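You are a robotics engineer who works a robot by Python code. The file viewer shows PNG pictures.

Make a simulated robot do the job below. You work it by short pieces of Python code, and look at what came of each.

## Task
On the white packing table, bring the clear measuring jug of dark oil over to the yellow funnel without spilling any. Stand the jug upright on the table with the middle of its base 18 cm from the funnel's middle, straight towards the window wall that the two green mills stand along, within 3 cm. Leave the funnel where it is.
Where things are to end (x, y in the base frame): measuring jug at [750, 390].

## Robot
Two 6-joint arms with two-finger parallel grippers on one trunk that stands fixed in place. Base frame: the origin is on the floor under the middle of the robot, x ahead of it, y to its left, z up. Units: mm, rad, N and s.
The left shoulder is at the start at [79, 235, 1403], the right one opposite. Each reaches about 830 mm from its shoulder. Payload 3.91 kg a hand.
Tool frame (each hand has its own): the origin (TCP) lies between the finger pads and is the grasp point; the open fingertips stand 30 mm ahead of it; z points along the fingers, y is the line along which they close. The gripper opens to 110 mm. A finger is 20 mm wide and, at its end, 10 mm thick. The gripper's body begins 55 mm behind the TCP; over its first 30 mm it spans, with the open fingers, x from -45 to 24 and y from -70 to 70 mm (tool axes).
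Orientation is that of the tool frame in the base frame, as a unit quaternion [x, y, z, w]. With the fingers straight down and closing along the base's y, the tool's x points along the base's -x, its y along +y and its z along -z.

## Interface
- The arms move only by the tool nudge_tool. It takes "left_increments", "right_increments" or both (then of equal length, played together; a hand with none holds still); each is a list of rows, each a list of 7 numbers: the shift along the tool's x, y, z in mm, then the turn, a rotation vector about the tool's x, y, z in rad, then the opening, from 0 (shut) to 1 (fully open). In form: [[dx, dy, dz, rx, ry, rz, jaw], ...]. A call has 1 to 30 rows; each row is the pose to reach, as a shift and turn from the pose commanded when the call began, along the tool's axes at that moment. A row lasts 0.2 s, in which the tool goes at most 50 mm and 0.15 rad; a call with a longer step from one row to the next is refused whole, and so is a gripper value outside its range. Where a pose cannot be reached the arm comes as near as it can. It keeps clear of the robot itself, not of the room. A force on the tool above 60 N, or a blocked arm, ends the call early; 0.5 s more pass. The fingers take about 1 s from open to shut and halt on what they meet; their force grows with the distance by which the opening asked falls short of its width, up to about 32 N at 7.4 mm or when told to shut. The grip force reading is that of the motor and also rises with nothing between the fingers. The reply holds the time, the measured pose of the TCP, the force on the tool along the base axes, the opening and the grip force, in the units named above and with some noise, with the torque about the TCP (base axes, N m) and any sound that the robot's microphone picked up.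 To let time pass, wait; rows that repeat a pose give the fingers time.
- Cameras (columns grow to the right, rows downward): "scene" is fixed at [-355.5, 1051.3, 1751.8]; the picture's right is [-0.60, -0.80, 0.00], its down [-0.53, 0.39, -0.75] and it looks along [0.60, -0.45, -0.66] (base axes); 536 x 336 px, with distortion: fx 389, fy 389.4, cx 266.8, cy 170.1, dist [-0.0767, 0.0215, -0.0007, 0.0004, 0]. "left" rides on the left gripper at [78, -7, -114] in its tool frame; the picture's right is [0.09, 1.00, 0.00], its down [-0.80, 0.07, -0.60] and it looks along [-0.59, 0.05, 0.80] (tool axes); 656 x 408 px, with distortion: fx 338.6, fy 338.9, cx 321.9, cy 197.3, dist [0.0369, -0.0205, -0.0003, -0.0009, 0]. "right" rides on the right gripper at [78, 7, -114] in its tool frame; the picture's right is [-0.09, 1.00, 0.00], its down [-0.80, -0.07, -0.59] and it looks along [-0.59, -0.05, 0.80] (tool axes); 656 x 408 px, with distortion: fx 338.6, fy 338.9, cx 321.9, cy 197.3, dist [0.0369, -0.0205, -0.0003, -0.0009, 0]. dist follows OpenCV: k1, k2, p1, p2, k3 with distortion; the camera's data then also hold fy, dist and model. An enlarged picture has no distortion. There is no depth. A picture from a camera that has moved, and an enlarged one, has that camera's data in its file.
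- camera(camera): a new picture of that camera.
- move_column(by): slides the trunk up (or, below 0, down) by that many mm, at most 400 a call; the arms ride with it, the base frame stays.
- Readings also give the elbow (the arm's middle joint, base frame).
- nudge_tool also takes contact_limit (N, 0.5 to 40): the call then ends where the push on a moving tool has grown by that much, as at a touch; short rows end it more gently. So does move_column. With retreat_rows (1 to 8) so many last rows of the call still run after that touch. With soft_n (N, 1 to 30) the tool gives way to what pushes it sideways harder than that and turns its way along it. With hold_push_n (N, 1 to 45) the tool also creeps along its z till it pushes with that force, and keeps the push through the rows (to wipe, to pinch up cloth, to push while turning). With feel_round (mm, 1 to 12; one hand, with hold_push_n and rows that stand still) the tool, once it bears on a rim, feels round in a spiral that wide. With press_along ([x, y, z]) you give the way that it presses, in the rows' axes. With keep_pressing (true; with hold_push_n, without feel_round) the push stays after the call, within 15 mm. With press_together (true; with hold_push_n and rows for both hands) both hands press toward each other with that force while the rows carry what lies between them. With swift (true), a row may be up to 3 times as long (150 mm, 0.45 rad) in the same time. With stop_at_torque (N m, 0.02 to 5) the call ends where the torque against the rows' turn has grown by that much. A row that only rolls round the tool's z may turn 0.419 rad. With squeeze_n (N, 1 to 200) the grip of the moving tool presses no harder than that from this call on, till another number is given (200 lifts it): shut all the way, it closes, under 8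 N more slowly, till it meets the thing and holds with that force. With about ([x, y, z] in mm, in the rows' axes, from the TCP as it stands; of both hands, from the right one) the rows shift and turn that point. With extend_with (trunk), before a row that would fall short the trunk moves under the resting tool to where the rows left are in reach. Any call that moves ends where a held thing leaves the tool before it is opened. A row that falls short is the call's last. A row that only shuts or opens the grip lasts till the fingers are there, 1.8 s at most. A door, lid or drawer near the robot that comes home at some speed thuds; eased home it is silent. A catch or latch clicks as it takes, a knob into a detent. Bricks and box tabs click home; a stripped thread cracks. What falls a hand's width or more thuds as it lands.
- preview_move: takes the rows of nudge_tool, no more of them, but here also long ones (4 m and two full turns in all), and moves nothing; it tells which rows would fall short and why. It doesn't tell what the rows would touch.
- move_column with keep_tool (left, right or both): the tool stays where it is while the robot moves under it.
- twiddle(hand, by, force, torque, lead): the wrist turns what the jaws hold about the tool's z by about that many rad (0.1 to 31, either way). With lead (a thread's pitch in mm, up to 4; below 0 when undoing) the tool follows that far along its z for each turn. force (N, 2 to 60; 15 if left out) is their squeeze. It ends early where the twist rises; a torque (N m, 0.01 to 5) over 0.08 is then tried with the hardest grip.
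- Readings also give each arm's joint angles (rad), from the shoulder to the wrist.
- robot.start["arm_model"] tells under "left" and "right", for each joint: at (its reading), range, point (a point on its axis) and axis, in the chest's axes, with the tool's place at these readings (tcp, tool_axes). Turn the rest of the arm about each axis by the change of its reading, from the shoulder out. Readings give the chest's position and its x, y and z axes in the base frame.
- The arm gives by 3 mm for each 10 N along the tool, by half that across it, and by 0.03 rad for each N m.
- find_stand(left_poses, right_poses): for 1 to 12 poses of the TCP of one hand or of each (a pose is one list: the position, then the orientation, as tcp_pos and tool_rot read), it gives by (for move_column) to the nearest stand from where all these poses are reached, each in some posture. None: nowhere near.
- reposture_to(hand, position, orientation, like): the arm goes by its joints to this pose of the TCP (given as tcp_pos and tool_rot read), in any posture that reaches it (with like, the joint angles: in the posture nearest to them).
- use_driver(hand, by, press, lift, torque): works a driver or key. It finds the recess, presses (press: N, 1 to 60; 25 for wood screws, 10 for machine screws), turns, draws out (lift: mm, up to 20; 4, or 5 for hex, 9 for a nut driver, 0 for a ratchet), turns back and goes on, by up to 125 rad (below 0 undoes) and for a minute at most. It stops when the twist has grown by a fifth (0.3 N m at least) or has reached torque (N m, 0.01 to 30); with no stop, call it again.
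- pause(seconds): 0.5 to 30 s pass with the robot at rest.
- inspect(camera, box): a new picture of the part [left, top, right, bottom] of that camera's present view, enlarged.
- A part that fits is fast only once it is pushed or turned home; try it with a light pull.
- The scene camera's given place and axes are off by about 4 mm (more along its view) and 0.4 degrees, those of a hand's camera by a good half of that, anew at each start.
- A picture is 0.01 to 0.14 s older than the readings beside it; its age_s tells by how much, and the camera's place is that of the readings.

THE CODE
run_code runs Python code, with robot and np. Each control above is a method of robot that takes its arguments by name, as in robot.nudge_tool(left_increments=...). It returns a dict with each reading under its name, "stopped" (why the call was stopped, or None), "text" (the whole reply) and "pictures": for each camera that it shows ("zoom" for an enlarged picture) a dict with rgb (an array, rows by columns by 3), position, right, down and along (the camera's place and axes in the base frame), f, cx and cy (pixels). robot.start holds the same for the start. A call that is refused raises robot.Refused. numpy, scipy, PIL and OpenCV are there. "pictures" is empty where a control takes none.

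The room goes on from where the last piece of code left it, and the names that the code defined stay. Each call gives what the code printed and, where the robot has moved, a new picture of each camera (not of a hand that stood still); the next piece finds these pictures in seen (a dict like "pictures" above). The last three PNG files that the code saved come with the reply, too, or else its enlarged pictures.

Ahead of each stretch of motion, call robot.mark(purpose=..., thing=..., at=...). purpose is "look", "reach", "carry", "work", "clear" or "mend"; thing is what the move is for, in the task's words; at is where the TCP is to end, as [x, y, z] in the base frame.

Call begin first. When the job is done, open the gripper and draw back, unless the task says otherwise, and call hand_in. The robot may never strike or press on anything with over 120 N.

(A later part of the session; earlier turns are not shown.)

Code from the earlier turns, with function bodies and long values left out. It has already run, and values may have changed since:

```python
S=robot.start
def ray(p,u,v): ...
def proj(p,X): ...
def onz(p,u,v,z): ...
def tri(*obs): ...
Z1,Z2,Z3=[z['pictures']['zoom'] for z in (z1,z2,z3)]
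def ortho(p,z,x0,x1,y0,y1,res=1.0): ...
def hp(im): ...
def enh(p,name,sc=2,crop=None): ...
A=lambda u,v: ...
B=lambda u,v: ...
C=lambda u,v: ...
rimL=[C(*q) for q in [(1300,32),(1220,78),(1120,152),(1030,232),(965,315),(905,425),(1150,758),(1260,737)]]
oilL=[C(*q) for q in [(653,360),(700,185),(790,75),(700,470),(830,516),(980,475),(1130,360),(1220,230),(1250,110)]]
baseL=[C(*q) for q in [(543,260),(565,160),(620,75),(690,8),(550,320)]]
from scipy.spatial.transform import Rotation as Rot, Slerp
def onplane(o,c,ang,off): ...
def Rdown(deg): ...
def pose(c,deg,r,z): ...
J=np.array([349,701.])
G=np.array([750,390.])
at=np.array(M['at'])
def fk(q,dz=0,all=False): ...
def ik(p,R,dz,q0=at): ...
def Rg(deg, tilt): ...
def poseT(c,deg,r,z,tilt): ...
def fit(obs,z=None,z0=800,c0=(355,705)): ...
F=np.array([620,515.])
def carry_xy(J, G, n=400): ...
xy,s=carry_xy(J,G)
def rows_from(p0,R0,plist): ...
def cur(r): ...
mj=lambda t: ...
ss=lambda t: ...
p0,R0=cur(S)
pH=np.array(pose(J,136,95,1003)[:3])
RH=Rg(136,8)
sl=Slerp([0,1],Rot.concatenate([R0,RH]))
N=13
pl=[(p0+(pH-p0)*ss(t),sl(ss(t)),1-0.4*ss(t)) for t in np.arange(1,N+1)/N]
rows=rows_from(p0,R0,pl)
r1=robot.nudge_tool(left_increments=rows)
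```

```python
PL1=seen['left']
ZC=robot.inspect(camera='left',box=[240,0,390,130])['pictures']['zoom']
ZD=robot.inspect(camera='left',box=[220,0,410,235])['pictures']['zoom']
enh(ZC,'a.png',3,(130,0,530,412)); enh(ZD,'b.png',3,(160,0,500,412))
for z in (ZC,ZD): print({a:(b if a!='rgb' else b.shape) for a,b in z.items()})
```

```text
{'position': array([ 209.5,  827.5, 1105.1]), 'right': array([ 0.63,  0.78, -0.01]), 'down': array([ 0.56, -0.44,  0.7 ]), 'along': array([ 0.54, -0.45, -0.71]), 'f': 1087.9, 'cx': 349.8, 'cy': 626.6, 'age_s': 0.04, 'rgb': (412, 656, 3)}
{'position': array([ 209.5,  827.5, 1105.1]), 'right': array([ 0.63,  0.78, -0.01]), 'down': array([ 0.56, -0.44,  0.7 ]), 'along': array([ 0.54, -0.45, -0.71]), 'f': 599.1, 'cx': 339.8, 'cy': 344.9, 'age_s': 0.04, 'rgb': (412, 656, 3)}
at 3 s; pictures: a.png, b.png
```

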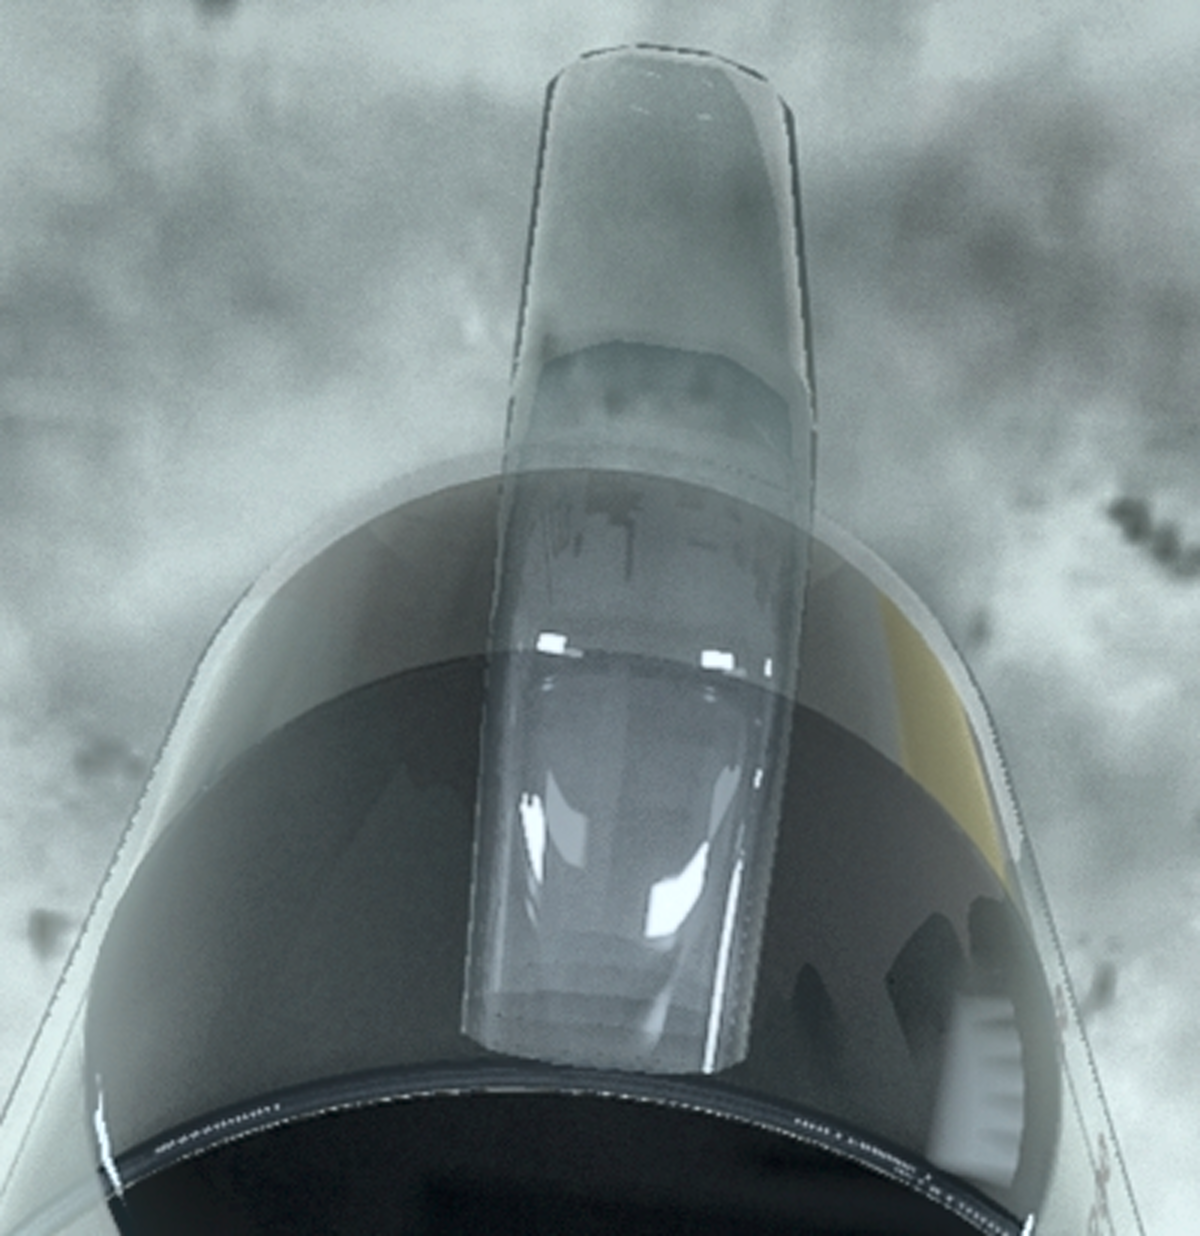

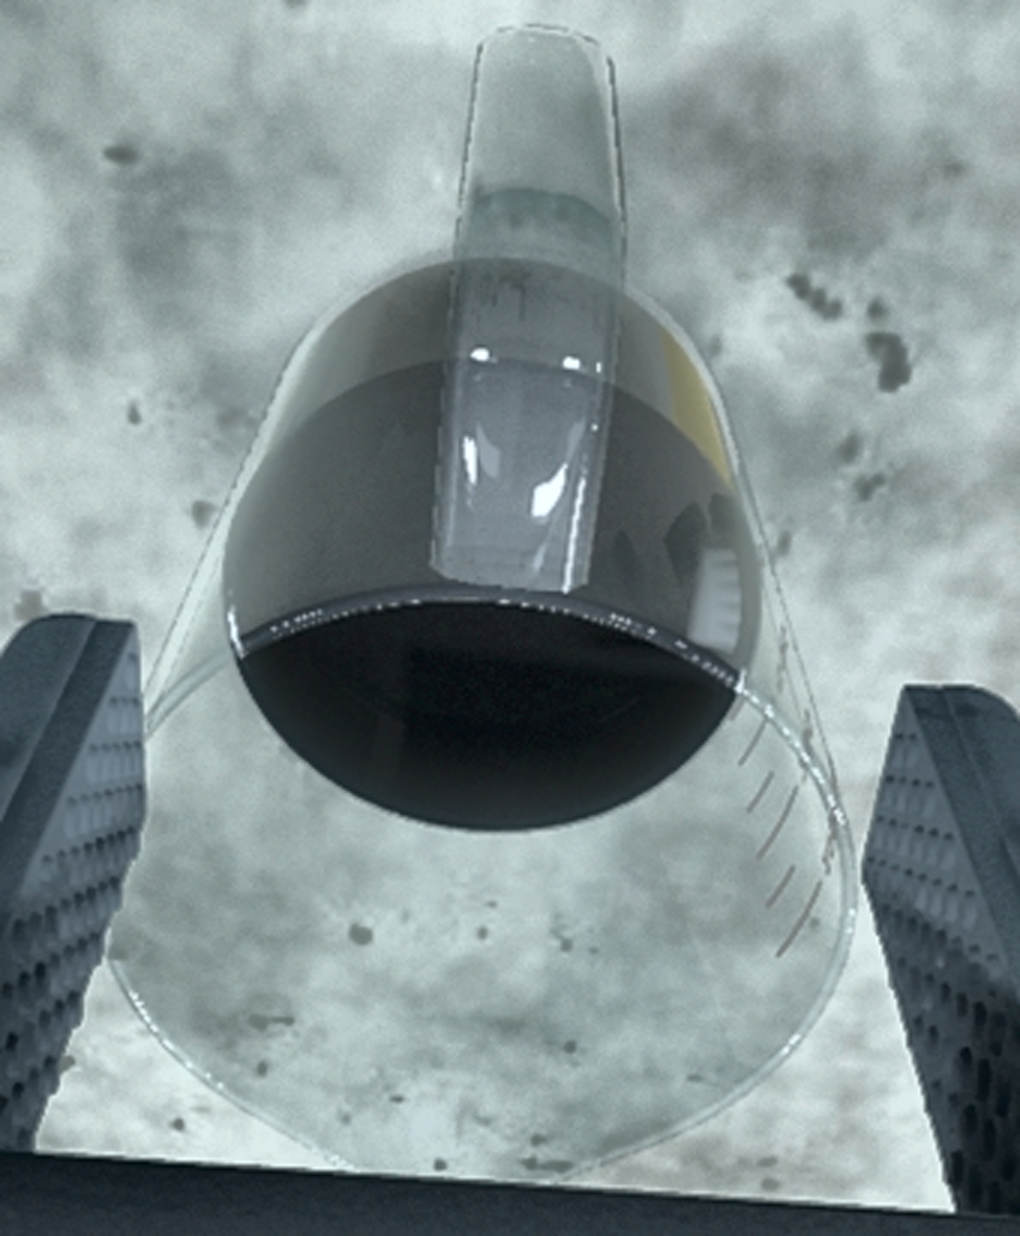

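```python
Cc=lambda u,v:(ZC,130+(u+.5)/3-.5,(v+.5)/3-.5)
D=lambda u,v:(ZD,160+(u+.5)/3-.5,(v+.5)/3-.5)
rim2=[D(*q) for q in [(160,710),(240,648),(330,610),(460,594),(620,620),(740,686),(815,775),(850,900),(790,1045),(690,1120),(220,1085),(137,1000)]]
oil2=[D(*q) for q in [(224,580),(300,415),(480,358),(640,400),(730,490),(762,600),(680,765),(500,831),(330,785)]]
base2=[Cc(*q) for q in [(460,456),(580,446),(700,462),(830,520),(330,515)]]
print('rim',fit(rim2+rimL,z0=888),fit(rim2,888))
print('oil',fit(oil2+oilL),fit(oil2,800))
print('base',fit(base2+baseL,744))
c=fit(rim2+rimL,z0=888)[0][:2]
def pol(X,c): d=X[:2]-c; return np.linalg.norm(d).round(1),np.degrees(np.arctan2(d[1],d[0])).round(1),X[2].round(1)
for nm,a,b in (('tip',Cc(665,47),A(422,886)),('root',Cc(605,1065),A(428,293)),('tipL',Cc(790,110),A(356,845)),('tipR',Cc(550,85),A(486,855))):
    X,e=tri(a,b); print(nm,X,e,pol(X,c))
for z in (770,780,790): print('tip at',z,pol(onz(*Cc(665,47),z),c),np.linalg.norm(onz(*Cc(550,90),z)-onz(*Cc(792,112),z)),pol(onz(*Cc(670,100),z),c))
for z in (850,860,870): print('knee at',z,pol(onz(*Cc(663,415),z),c),np.linalg.norm(onz(*Cc(510,402),z)-onz(*Cc(816,428),z)))
for z in (875,880,885): print('root at',z,pol(onz(*Cc(605,1042),z),c),np.linalg.norm(onz(*Cc(462,1030),z)-onz(*Cc(748,1055),z)))
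```

```text
rim (array([346.12, 700.84,  58.62, 890.73]), np.float64(0.93162716879214)) (array([347.37, 699.17,  59.27]), np.float64(0.2821877118272553))
oil (array([345.9 , 700.51,  51.67, 800.99]), np.float64(1.108326079736969)) (array([346.17, 699.99,  52.07]), np.float64(0.770875520978791))
base (array([346.96, 701.55,  49.45]), np.float64(1.3055881838563295))
tip [275.06 771.6  785.13] [np.float64(1.130825520831097), np.float64(1.1308255208306843)] (np.float64(100.3), np.float64(135.1), np.float64(785.1))
root [302.62 744.07 892.35] [np.float64(0.2464222765240855), np.float64(0.24642227652401352)] (np.float64(61.3), np.float64(135.2), np.float64(892.3))
tipL [284.63 778.08 791.23] [np.float64(1.1137023028320938), np.float64(1.1137023028319892)] (np.float64(98.7), np.float64(128.5), np.float64(791.2))
tipR [269.51 762.51 792.16] [np.float64(0.47871743152711077), np.float64(0.4787174315271263)] (np.float64(98.3), np.float64(141.2), np.float64(792.2))
tip at 770 (np.float64(95.6), np.float64(135.5), np.float64(770.0)) 22.756433216131494 (np.float64(91.2), np.float64(135.0), np.float64(770.0))
tip at 780 (np.float64(98.3), np.float64(135.6), np.float64(780.0)) 22.077339416784117 (np.float64(94.0), np.float64(135.1), np.float64(780.0))
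tip at 790 (np.float64(101.0), np.float64(135.7), np.float64(790.0)) 21.398245617436746 (np.float64(96.8), np.float64(135.2), np.float64(790.0))
knee at 850 (np.float64(92.1), np.float64(134.9), np.float64(850.0)) 23.336852402717856
knee at 860 (np.float64(95.7), np.float64(135.1), np.float64(860.0)) 22.422040470035906
knee at 870 (np.float64(99.4), np.float64(135.2), np.float64(870.0)) 21.507228537353917
root at 875 (np.float64(52.9), np.float64(135.0), np.float64(875.0)) 22.647997187954587
root at 880 (np.float64(55.8), np.float64(135.1), np.float64(880.0)) 22.155863394213736
root at 885 (np.float64(58.7), np.float64(135.3), np.float64(885.0)) 21.663729600472962
at 3 s; pictures: none, as the robot has not moved
```

```python
J=np.array([346.5,700.6])
robot.mark(purpose='reach',thing='measuring jug',at=[280,767,846])
r2=robot.move_column(by=-156); print(r2['text'])
```

```text
t: 5.5
left_tcp_pos: [280.0, 768.3, 847.1]
left_tool_rot: [0.374, 0.925, -0.028, 0.065]
left_force: [0.4, 0.8, 0.8]
left_wrist_torque: [-0.02, -0.01, 0.0]
left_grip_width: 66.5
left_grasp_force: 0.0
left_joint angles: [-0.051, 1.222, 0.0, 0.717, 1.52, -1.285, -1.655]
left_elbow: [86.8, 566.0, 1124.8]
right_tcp_pos: [594.5, 72.1, 1005.4]
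right_tool_rot: [0.001, 1.0, -0.001, -0.001]
right_force: [0.5, 0.2, 0.3]
right_wrist_torque: [0.03, 0.0, -0.04]
right_grip_width: 109.9
right_grasp_force: 0.1
right_joint angles: [1.077, -0.37, 0.0, 0.988, -0.072, -2.009, 0.508]
right_elbow: [355.5, -62.5, 1091.0]
trunk travel left (down, up): [-742.0, 198.0]
chest position: [4.0, 3.9, 1247.8]
chest axes: [[1.0, 0.0, -0.0032], [0.0, 1.0, -0.0034], [0.0032, 0.0034, 1.0]]
at 6 s; pictures: scene, right, left
```

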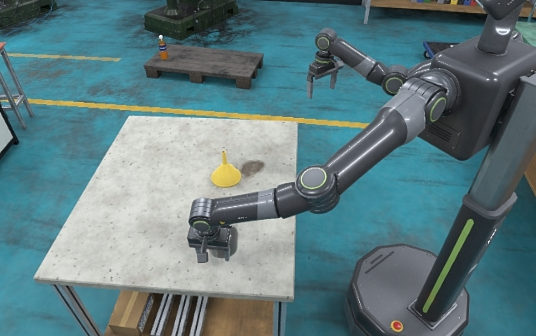

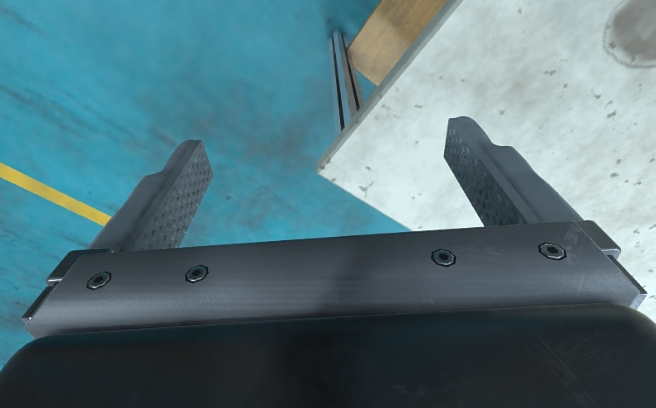

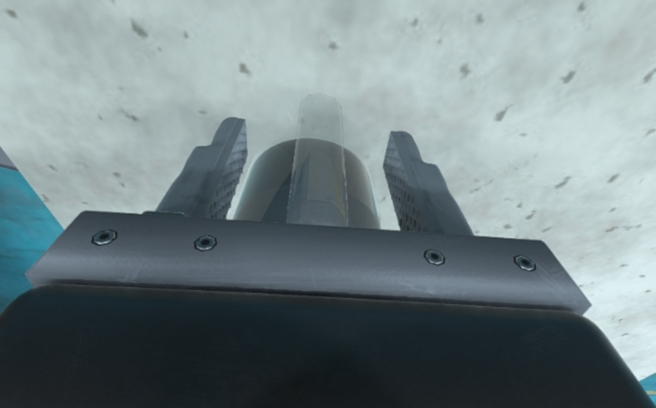

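```python
PL2=seen['left']
ZE=robot.inspect(camera='left',box=[215,85,415,235])['pictures']['zoom']
enh(ZE,'a.png',2)
p1,R1=cur(r2)
def carry_plan(pT,RT,Jc,Gc,lift=38,dturn=57,N=30,zend=12):
    xy,s=carry_xy(Jc,Gc); off=pT-np.r_[Jc,0]; out=[]
    for t in np.arange(1,N+1)/N:
        u=ss(t); c=np.array([np.interp(u*s[-1],s,xy[:,k]) for k in (0,1)]); Rz=Rot.from_euler('z',dturn*u,degrees=True)
        z=lift+(zend-lift)*ss(np.clip((t-.7)/.3,0,1))
        out.append((np.r_[c,z]+Rz.apply(off),Rz*RT,0))
    return out
print(robot.preview_move(left_increments=rows_from(p1,R1,carry_plan(p1,R1,J,G,zend=-3)))['text'])
```

```text
every row is in reach
at 6 s; pictures: scene, a.png
```

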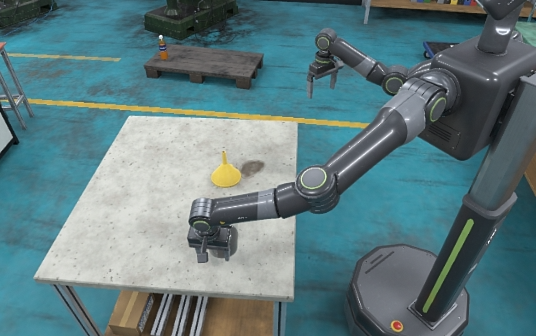

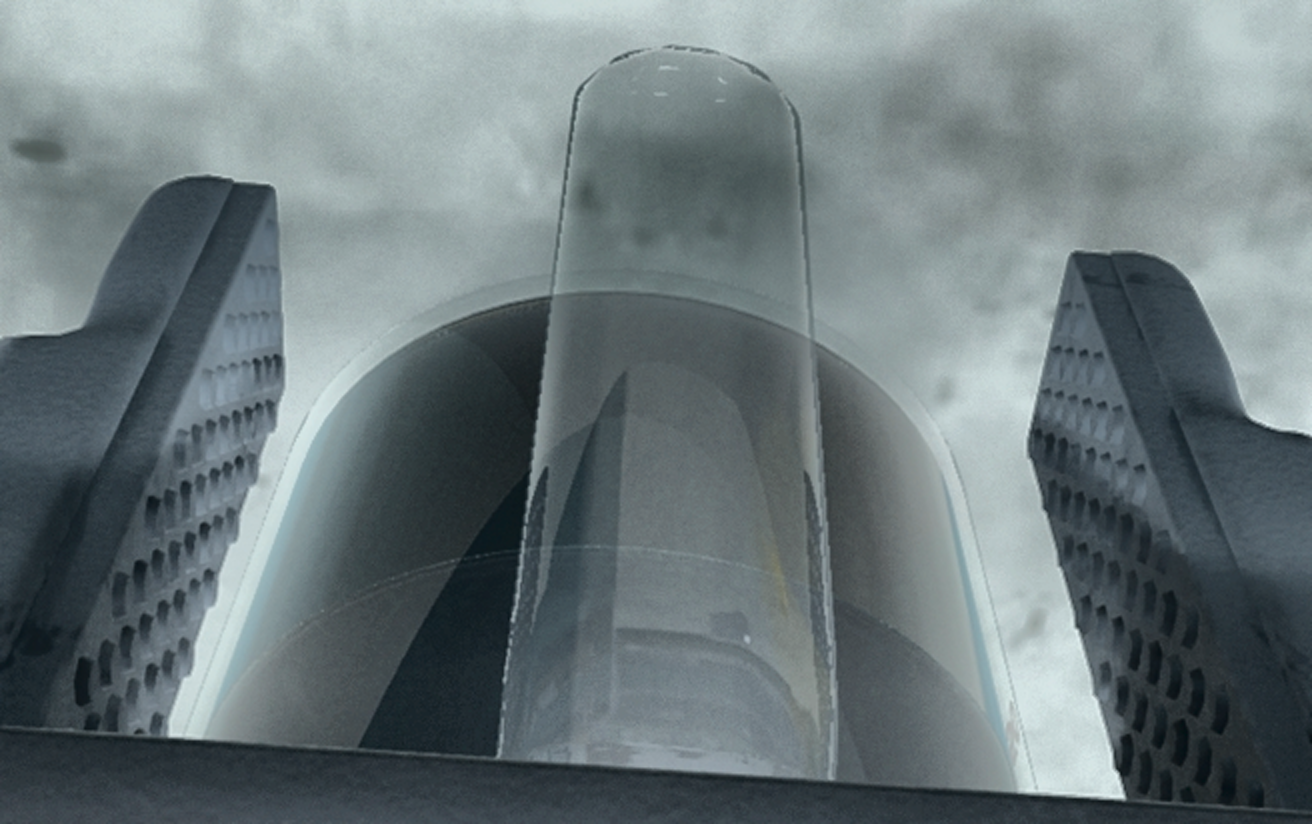

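```python
E=lambda u,v:(ZE,(u+.5)/2-.5,(v+.5)/2-.5)
for nm,a,b in (('tip',Cc(665,47),E(685,46)),('tipL',Cc(790,110),E(800,118)),('tipR',Cc(550,87),E(575,100))):
    X,e=tri(a,b); print(nm,X,e,pol(X,J),'tool',R1.inv().apply(X-p1))
def width_pt(a,b,w):
    # points on two rays that differ by w along tool y
    o,ra=ray(*a);_,rb=ray(*b); y=R1.apply([0,1,0])
    t=np.linalg.lstsq(np.stack([-ra,rb],1),w*y,rcond=None)[0]
    X=o+(ra*t[0]+rb*t[1])/2; return R1.inv().apply(X-p1),pol(X,J)
for w in (21.6,22):
  for a,b in (((574,105),(801,125)),((550,300),(814,324)),((525,520),(828,547)),((503,700),(835,730))):
    print(w,width_pt(E(*a),E(*b),w))
print('finger outer corner',width_pt(E(275,186),E(1072,253),66.5),'inner',width_pt(E(284,385),E(1030,445),66.5))
base3=[E(*q) for q in [(400,325),(500,280),(620,268),(740,285),(860,345)]]
print(fit(base2+baseL+base3,z0=744))
```

```text
tip [277.13 768.88 774.83] [np.float64(0.31512849125250164), np.float64(0.3151284912526668)] (np.float64(97.3), np.float64(135.5), np.float64(774.8)) tool [12.64 -1.34 71.21]
tipL [286.02 776.34 785.15] [np.float64(0.39120493572362974), np.float64(0.3912049357235073)] (np.float64(96.9), np.float64(128.6), np.float64(785.1)) tool [ 9.99 10.16 61.12]
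tipR [271.05 760.47 784.85] [np.float64(0.11887894016955673), np.float64(0.11887894016949148)] (np.float64(96.3), np.float64(141.6), np.float64(784.8)) tool [  9.78 -11.65  61.52]
21.6 (array([11.62, -0.61, 55.37]), (np.float64(98.6), np.float64(135.0), np.float64(790.6)))
21.6 (array([ 8.04, -0.66, 21.86]), (np.float64(99.8), np.float64(135.0), np.float64(824.3)))
21.6 (array([ 4.41, -0.61, -5.13]), (np.float64(100.0), np.float64(134.9), np.float64(851.6)))
21.6 (array([  1.39,  -0.72, -21.75]), (np.float64(99.3), np.float64(134.9), np.float64(868.4)))
22 (array([10.39, -0.51, 58.53]), (np.float64(96.9), np.float64(134.9), np.float64(787.7)))
22 (array([ 6.74, -0.56, 24.4 ]), (np.float64(98.1), np.float64(134.9), np.float64(822.0)))
22 (array([ 3.05, -0.51, -3.09]), (np.float64(98.3), np.float64(134.8), np.float64(849.7)))
22 (array([ -0.03,  -0.62, -20.02]), (np.float64(97.7), np.float64(134.9), np.float64(866.9)))
finger outer corner (array([12.69, -1.47, 29.27]), (np.float64(103.3), np.float64(135.5), np.float64(816.3))) inner (array([-5.86, -1.43, 28.91]), (np.float64(85.0), np.float64(135.3), np.float64(819.3)))
(array([346.51, 701.35,  50.04, 745.73]), np.float64(1.453062465943212))
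at 6 s; pictures: none, as the robot has not moved
```

```python
robot.mark(purpose='reach',thing='measuring jug',at=[280,768,847])
r3=robot.nudge_tool(left_increments=[[0,0,0,0,0,0,0]])
print({k:r3[k] for k in ('stopped','left_tcp_pos','left_force','left_wrist_torque','left_grip_width','left_grasp_force')})
ZG=robot.inspect(camera='left',box=[215,85,415,235])['pictures']['zoom']
if 15<r3['left_grip_width']<24 and r3['left_grasp_force']>25:
    pg,Rg0=cur(r3)
    robot.mark(purpose='carry',thing='measuring jug',at=[658,371,847])
    r4=robot.nudge_tool(left_increments=rows_from(pg,Rg0,[(pg+[0,0,38*ss(t)],Rg0,0) for t in np.arange(1,7)/6]))
    print(r4['text'])
    ZH=robot.inspect(camera='left',box=[215,85,415,235])['pictures']['zoom']
    ZI=robot.inspect(camera='scene',box=[170,200,260,275])['pictures']['zoom']
```

```text
{'stopped': None, 'left_tcp_pos': [280.2, 768.3, 846.7], 'left_force': [-0.8, -0.8, 1.0], 'left_wrist_torque': [0.1, -0.07, -0.07], 'left_grip_width': 22.0, 'left_grasp_force': 32.0}
t: 8.9
left_tcp_pos: [278.6, 765.9, 886.4]
left_tool_rot: [0.373, 0.925, -0.028, 0.065]
left_force: [-0.9, -0.3, -5.2]
left_wrist_torque: [0.32, 0.35, 0.01]
left_grip_width: 22.0
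left_grasp_force: 32.2
left_joint angles: [-0.171, 1.325, 0.0, 0.866, 1.639, -1.283, -1.567]
left_elbow: [68.5, 574.0, 1161.8]
right_tcp_pos: [594.9, 72.3, 1003.4]
right_tool_rot: [0.001, 1.0, -0.001, -0.001]
right_force: [0.5, 0.7, 0.4]
right_wrist_torque: [0.0, -0.03, 0.01]
right_grip_width: 109.9
right_grasp_force: 0.0
right_joint angles: [1.073, -0.368, 0.0, 0.99, -0.072, -2.009, 0.506]
right_elbow: [356.3, -65.2, 1089.7]
left joints allow a turn about the tool's z of: [1.396, -4.538]
trunk travel left (down, up): [-742.0, 198.0]
chest position: [4.7, 5.3, 1246.3]
chest axes: [[1.0, 0.0, -0.0036], [0.0, 1.0, -0.0043], [0.0036, 0.0043, 1.0]]
at 9 s; pictures: scene, left, 069_zoom.png, 071_zoom.png, 072_zoom.png
```

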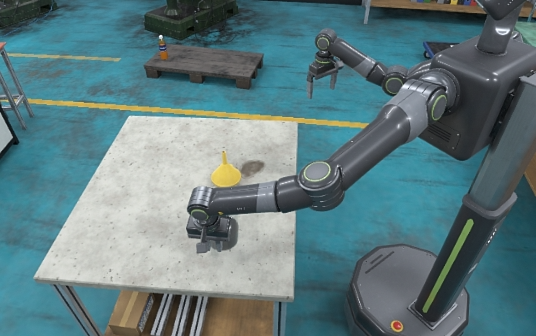

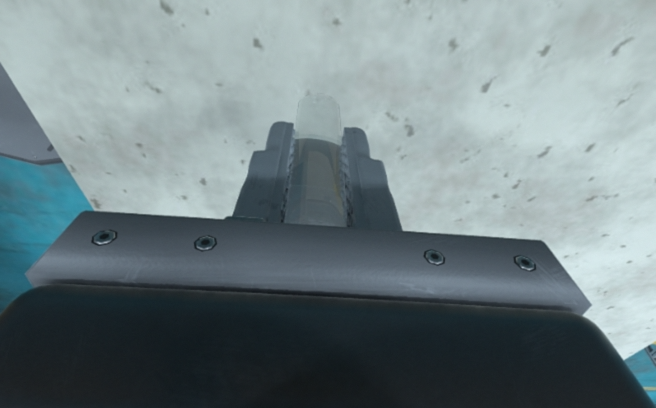

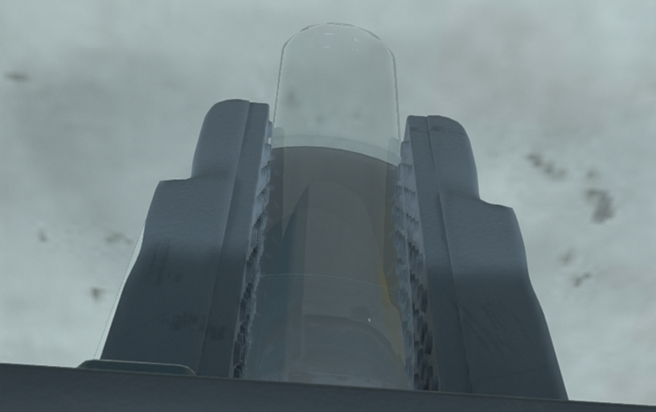

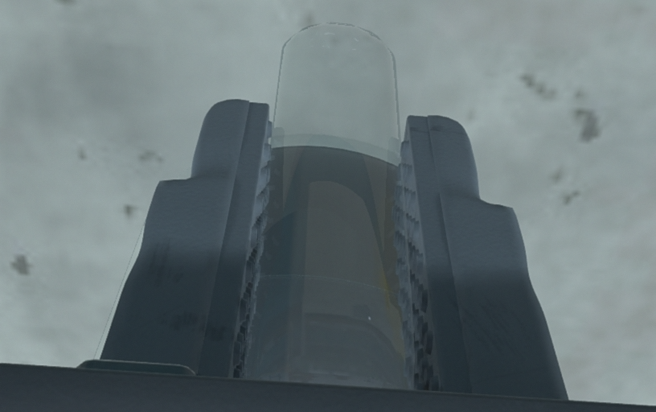

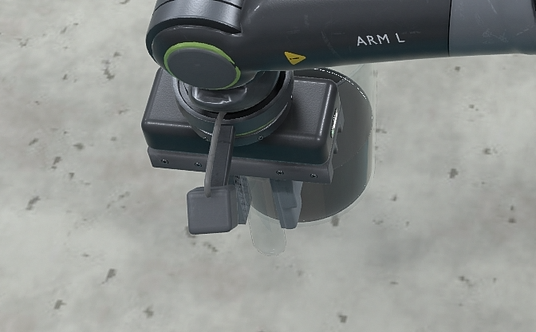

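```python
plan=carry_plan(pg,Rg0,J,G,lift=38,zend=14)
rows=rows_from(pg+[0,0,38],Rg0,plan)
pv=robot.preview_move(left_increments=rows)['text']; print(pv,plan[-1][0])
if 'every row is in reach' in pv:
    robot.mark(purpose='carry',thing='measuring jug',at=[float(plan[-1][0][0]),float(plan[-1][0][1]),847])
    r5=robot.nudge_tool(left_increments=rows); print(r5['text'])
    p5,R5=cur(r5); jb=Rg0.inv().apply(np.r_[J,745]-pg); up=Rg0.inv().apply([0,0,1])
    print('jug base',p5+R5.apply(jb),'up',R5.apply(up)*100)
    robot.inspect(camera='left',box=[215,85,415,235]); robot.inspect(camera='scene',box=[190,95,310,195])
```

```text
every row is in reach [657.11 371.27 860.7 ]
t: 16.0
left_tcp_pos: [655.4, 370.1, 862.5]
left_tool_rot: [-0.113, 0.991, 0.007, 0.068]
left_force: [0.3, -0.3, -4.7]
left_wrist_torque: [-0.09, 0.47, 0.04]
left_grip_width: 22.0
left_grasp_force: 32.2
left_joint angles: [0.723, 0.396, 0.0, 0.997, 0.34, -1.599, 0.187]
left_elbow: [336.0, 344.3, 1027.9]
right_tcp_pos: [596.4, 71.8, 1003.3]
right_tool_rot: [0.001, 1.0, -0.001, -0.002]
right_force: [0.2, -0.8, 0.6]
right_wrist_torque: [-0.02, 0.01, -0.02]
right_grip_width: 109.9
right_grasp_force: 0.0
right_joint angles: [1.072, -0.375, 0.0, 0.995, -0.08, -2.012, 0.508]
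right_elbow: [354.0, -62.7, 1090.9]
left joints allow a turn about the tool's z of: [3.142, -2.793]
trunk travel left (down, up): [-742.0, 198.0]
chest position: [6.8, 3.8, 1246.6]
chest axes: [[1.0, 0.0, -0.0059], [0.0, 1.0, -0.0024], [0.0059, 0.0024, 1.0]]
jug base [747.97 388.77 760.5 ] up [  0.26   0.28 100.  ]
at 16 s; pictures: scene, left, 076_zoom.png, 077_zoom.png
```

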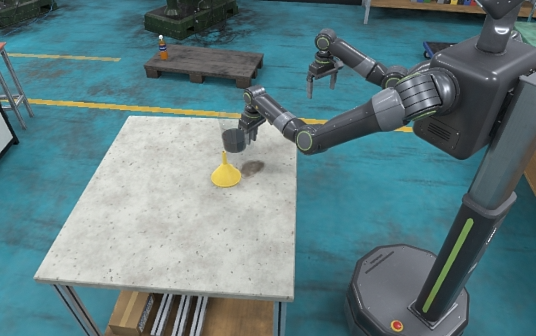

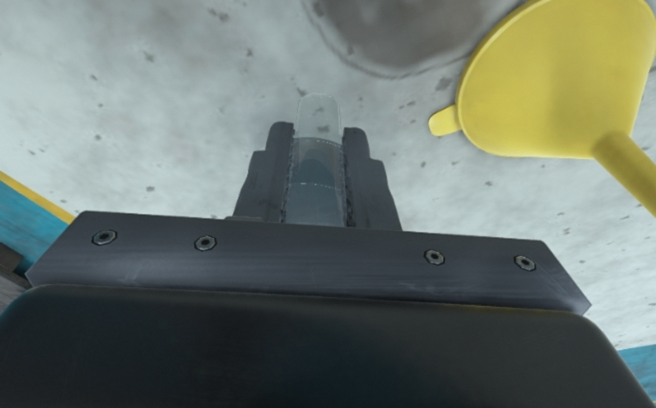

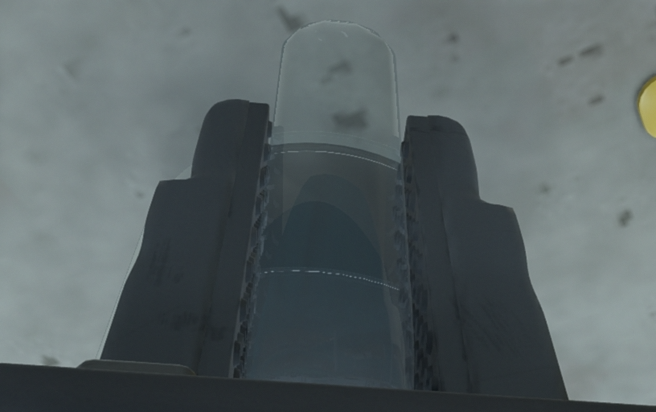

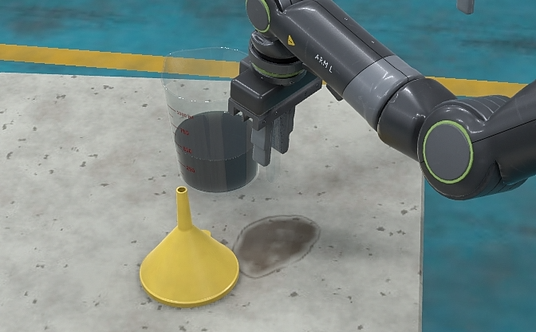

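```python
robot.mark(purpose='carry',thing='measuring jug',at=[657,371,847])
dzs=[4,8,11,13,14.5,15.5,16.5,17.5,18.5,19.5]
rows=rows_from(p5,R5,[(p5+[2*min(1,d/10),1.2*min(1,d/10),-d],R5,0) for d in dzs])
r6=robot.nudge_tool(left_increments=rows,contact_limit=4); print(r6['text'])
p6,R6=cur(r6); print('jug base',p6+R6.apply(jb),'up',R6.apply(up)*100)
robot.inspect(camera='scene',box=[200,105,280,165])
```

```text
t: 18.4
left_tcp_pos: [657.0, 370.9, 847.2]
left_tool_rot: [-0.112, 0.991, 0.007, 0.073]
left_force: [0.6, -0.6, -3.3]
left_wrist_torque: [-0.03, 0.33, -0.09]
left_grip_width: 22.0
left_grasp_force: 32.3
left_joint angles: [0.719, 0.387, 0.0, 0.953, 0.328, -1.541, 0.173]
left_elbow: [333.3, 343.9, 1024.0]
right_tcp_pos: [596.2, 71.5, 1003.6]
right_tool_rot: [0.001, 1.0, -0.001, -0.001]
right_force: [0.5, -0.9, 0.7]
right_wrist_torque: [0.0, -0.02, 0.02]
right_grip_width: 109.9
right_grasp_force: 0.1
right_joint angles: [1.073, -0.375, 0.0, 0.993, -0.079, -2.011, 0.51]
right_elbow: [354.0, -62.7, 1090.9]
left joints allow a turn about the tool's z of: [3.142, -2.793]
trunk travel left (down, up): [-743.0, 197.0]
chest position: [7.1, 2.1, 1247.1]
chest axes: [[1.0, 0.0, -0.0055], [0.0, 1.0, -0.002], [0.0055, 0.002, 1.0]]
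stopped in row 9 (left hand): the force on the tool changed by as much as was asked; the commanded pose now lies on the row's line, as far along as the tool got
jug base [750.62 389.51 746.15] up [ -0.73   0.15 100.  ]
at 18 s; pictures: scene, left, 080_zoom.png
```

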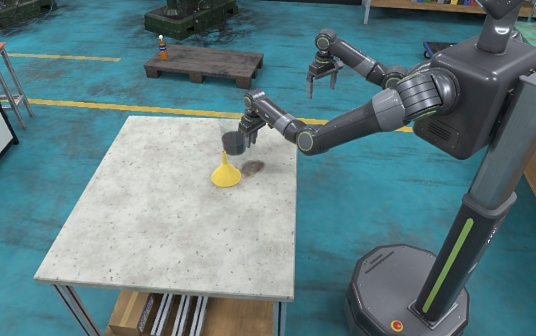

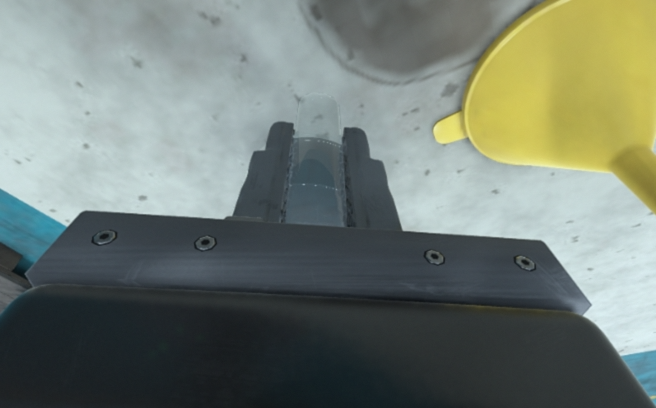

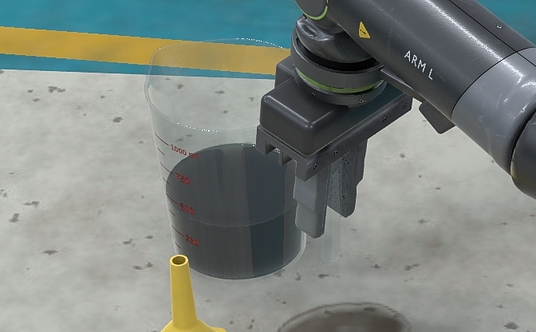

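```python
out=np.array([np.cos(np.radians(195)),np.sin(np.radians(195)),0])
pe=p6+out*100+[0,0,85]
ret=[(p6+(pe-p6)*ss(t),R6*Rot.from_rotvec([0,-np.radians(14)*ss(t),0]),0.6+0.4*t) for t in np.arange(1,9)/8]
rows=rows_from(p6,R6,ret)
pv=robot.preview_move(left_increments=rows)['text']; print(pv)
if 'every row is in reach' in pv:
    robot.mark(purpose='clear',thing='measuring jug',at=[float(v) for v in pe])
    r7=robot.nudge_tool(left_increments=[[0,0,0.7,0,0,0,j] for j in (0.25,0.4,0.6,0.6)])
    print({k:r7[k] for k in ('stopped','left_tcp_pos','left_force','left_wrist_torque','left_grip_width')})
    if r7['left_grip_width']>55:
        r8=robot.nudge_tool(left_increments=rows); print(r8['text'])
        ZJ=robot.inspect(camera='scene',box=[195,110,275,195])['pictures']['zoom']; enh(ZJ,'a.png',3,(120,0,420,332))
```

```text
every row is in reach
{'stopped': None, 'left_tcp_pos': [658.7, 370.1, 845.8], 'left_force': [0.5, 0.2, -0.3], 'left_wrist_torque': [0.0, 0.0, -0.02], 'left_grip_width': 65.7}
t: 22.5
left_tcp_pos: [563.2, 345.0, 933.2]
left_tool_rot: [-0.111, 0.976, 0.02, 0.188]
left_force: [0.0, 0.2, -0.4]
left_wrist_torque: [0.02, 0.04, 0.05]
left_grip_width: 109.8
left_grasp_force: 0.2
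left_joint angles: [0.408, 0.435, 0.0, 1.785, 0.344, -1.805, 0.379]
left_elbow: [240.2, 373.4, 969.8]
right_tcp_pos: [596.0, 71.6, 1003.5]
right_tool_rot: [0.001, 1.0, -0.001, -0.001]
right_force: [-0.5, 0.0, 1.0]
right_wrist_torque: [0.02, 0.0, 0.03]
right_grip_width: 109.9
right_grasp_force: 0.0
right_joint angles: [1.075, -0.374, 0.0, 0.986, -0.077, -2.007, 0.51]
right_elbow: [353.0, -65.5, 1092.1]
left joints allow a turn about the tool's z of: [3.316, -2.618]
trunk travel left (down, up): [-743.0, 197.0]
chest position: [5.5, 3.4, 1247.1]
chest axes: [[1.0, 0.0, -0.0045], [0.0, 1.0, -0.0019], [0.0045, 0.0019, 1.0]]
at 23 s; pictures: scene, left, a.png
```

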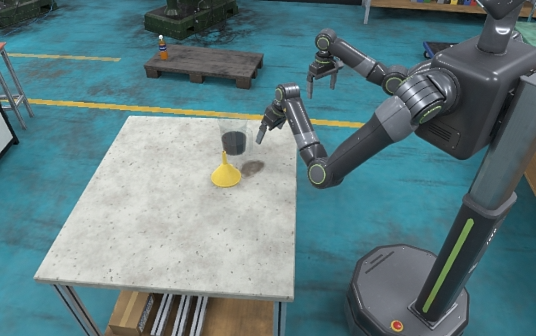

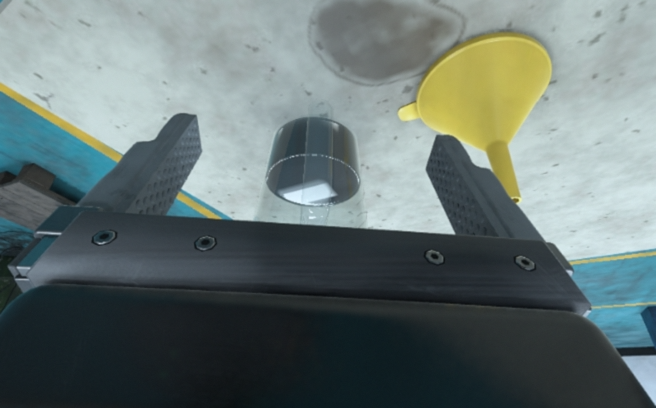

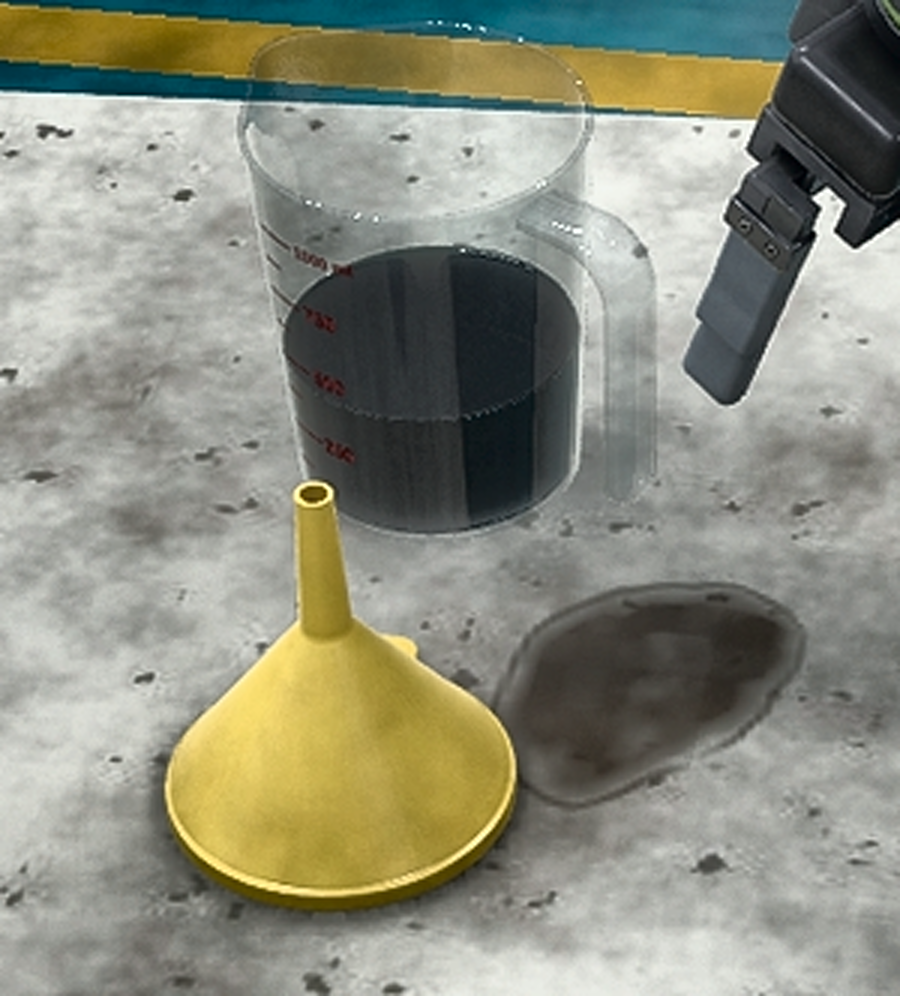

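```python
K_=lambda u,v:(ZJ,120+(u+.5)/3-.5,(v+.5)/3-.5)
oilF=[K_(*q) for q in [(283,340),(330,272),(440,245),(530,266),(580,325),(540,393),(430,419),(340,406)]]
baseF=[K_(*q) for q in [(360,524),(440,539),(510,528),(560,500),(582,465)]]
funF=[K_(*q) for q in [(190,860),(250,899),(335,910),(420,895),(490,852)]]
jo=fit(oilF,800,c0=G); jbF=fit(baseF,745,c0=G); ff=fit(funF,744,c0=F)
print(jo,jbF,ff,np.linalg.norm(jo[0][:2]-ff[0][:2]),np.linalg.norm(jbF[0][:2]-ff[0][:2]))
print('funnel tip before/after',onz(Z2,239,80,874),onz(*K_(314,492),874))
```

```text
(array([755.76, 393.86,  51.77]), np.float64(1.498756372778601)) (array([755.24, 391.21,  49.3 ]), np.float64(0.35932886277388576)) (array([627.09, 515.59,  58.91]), np.float64(0.46021427364173206)) 177.12570174436573 178.57796740465193
funnel tip before/after [621.11 519.48 874.  ] [621.07 519.68 874.  ]
at 23 s; pictures: none, as the robot has not moved
```

Request:
hand_in()

```text
Handed in.
```

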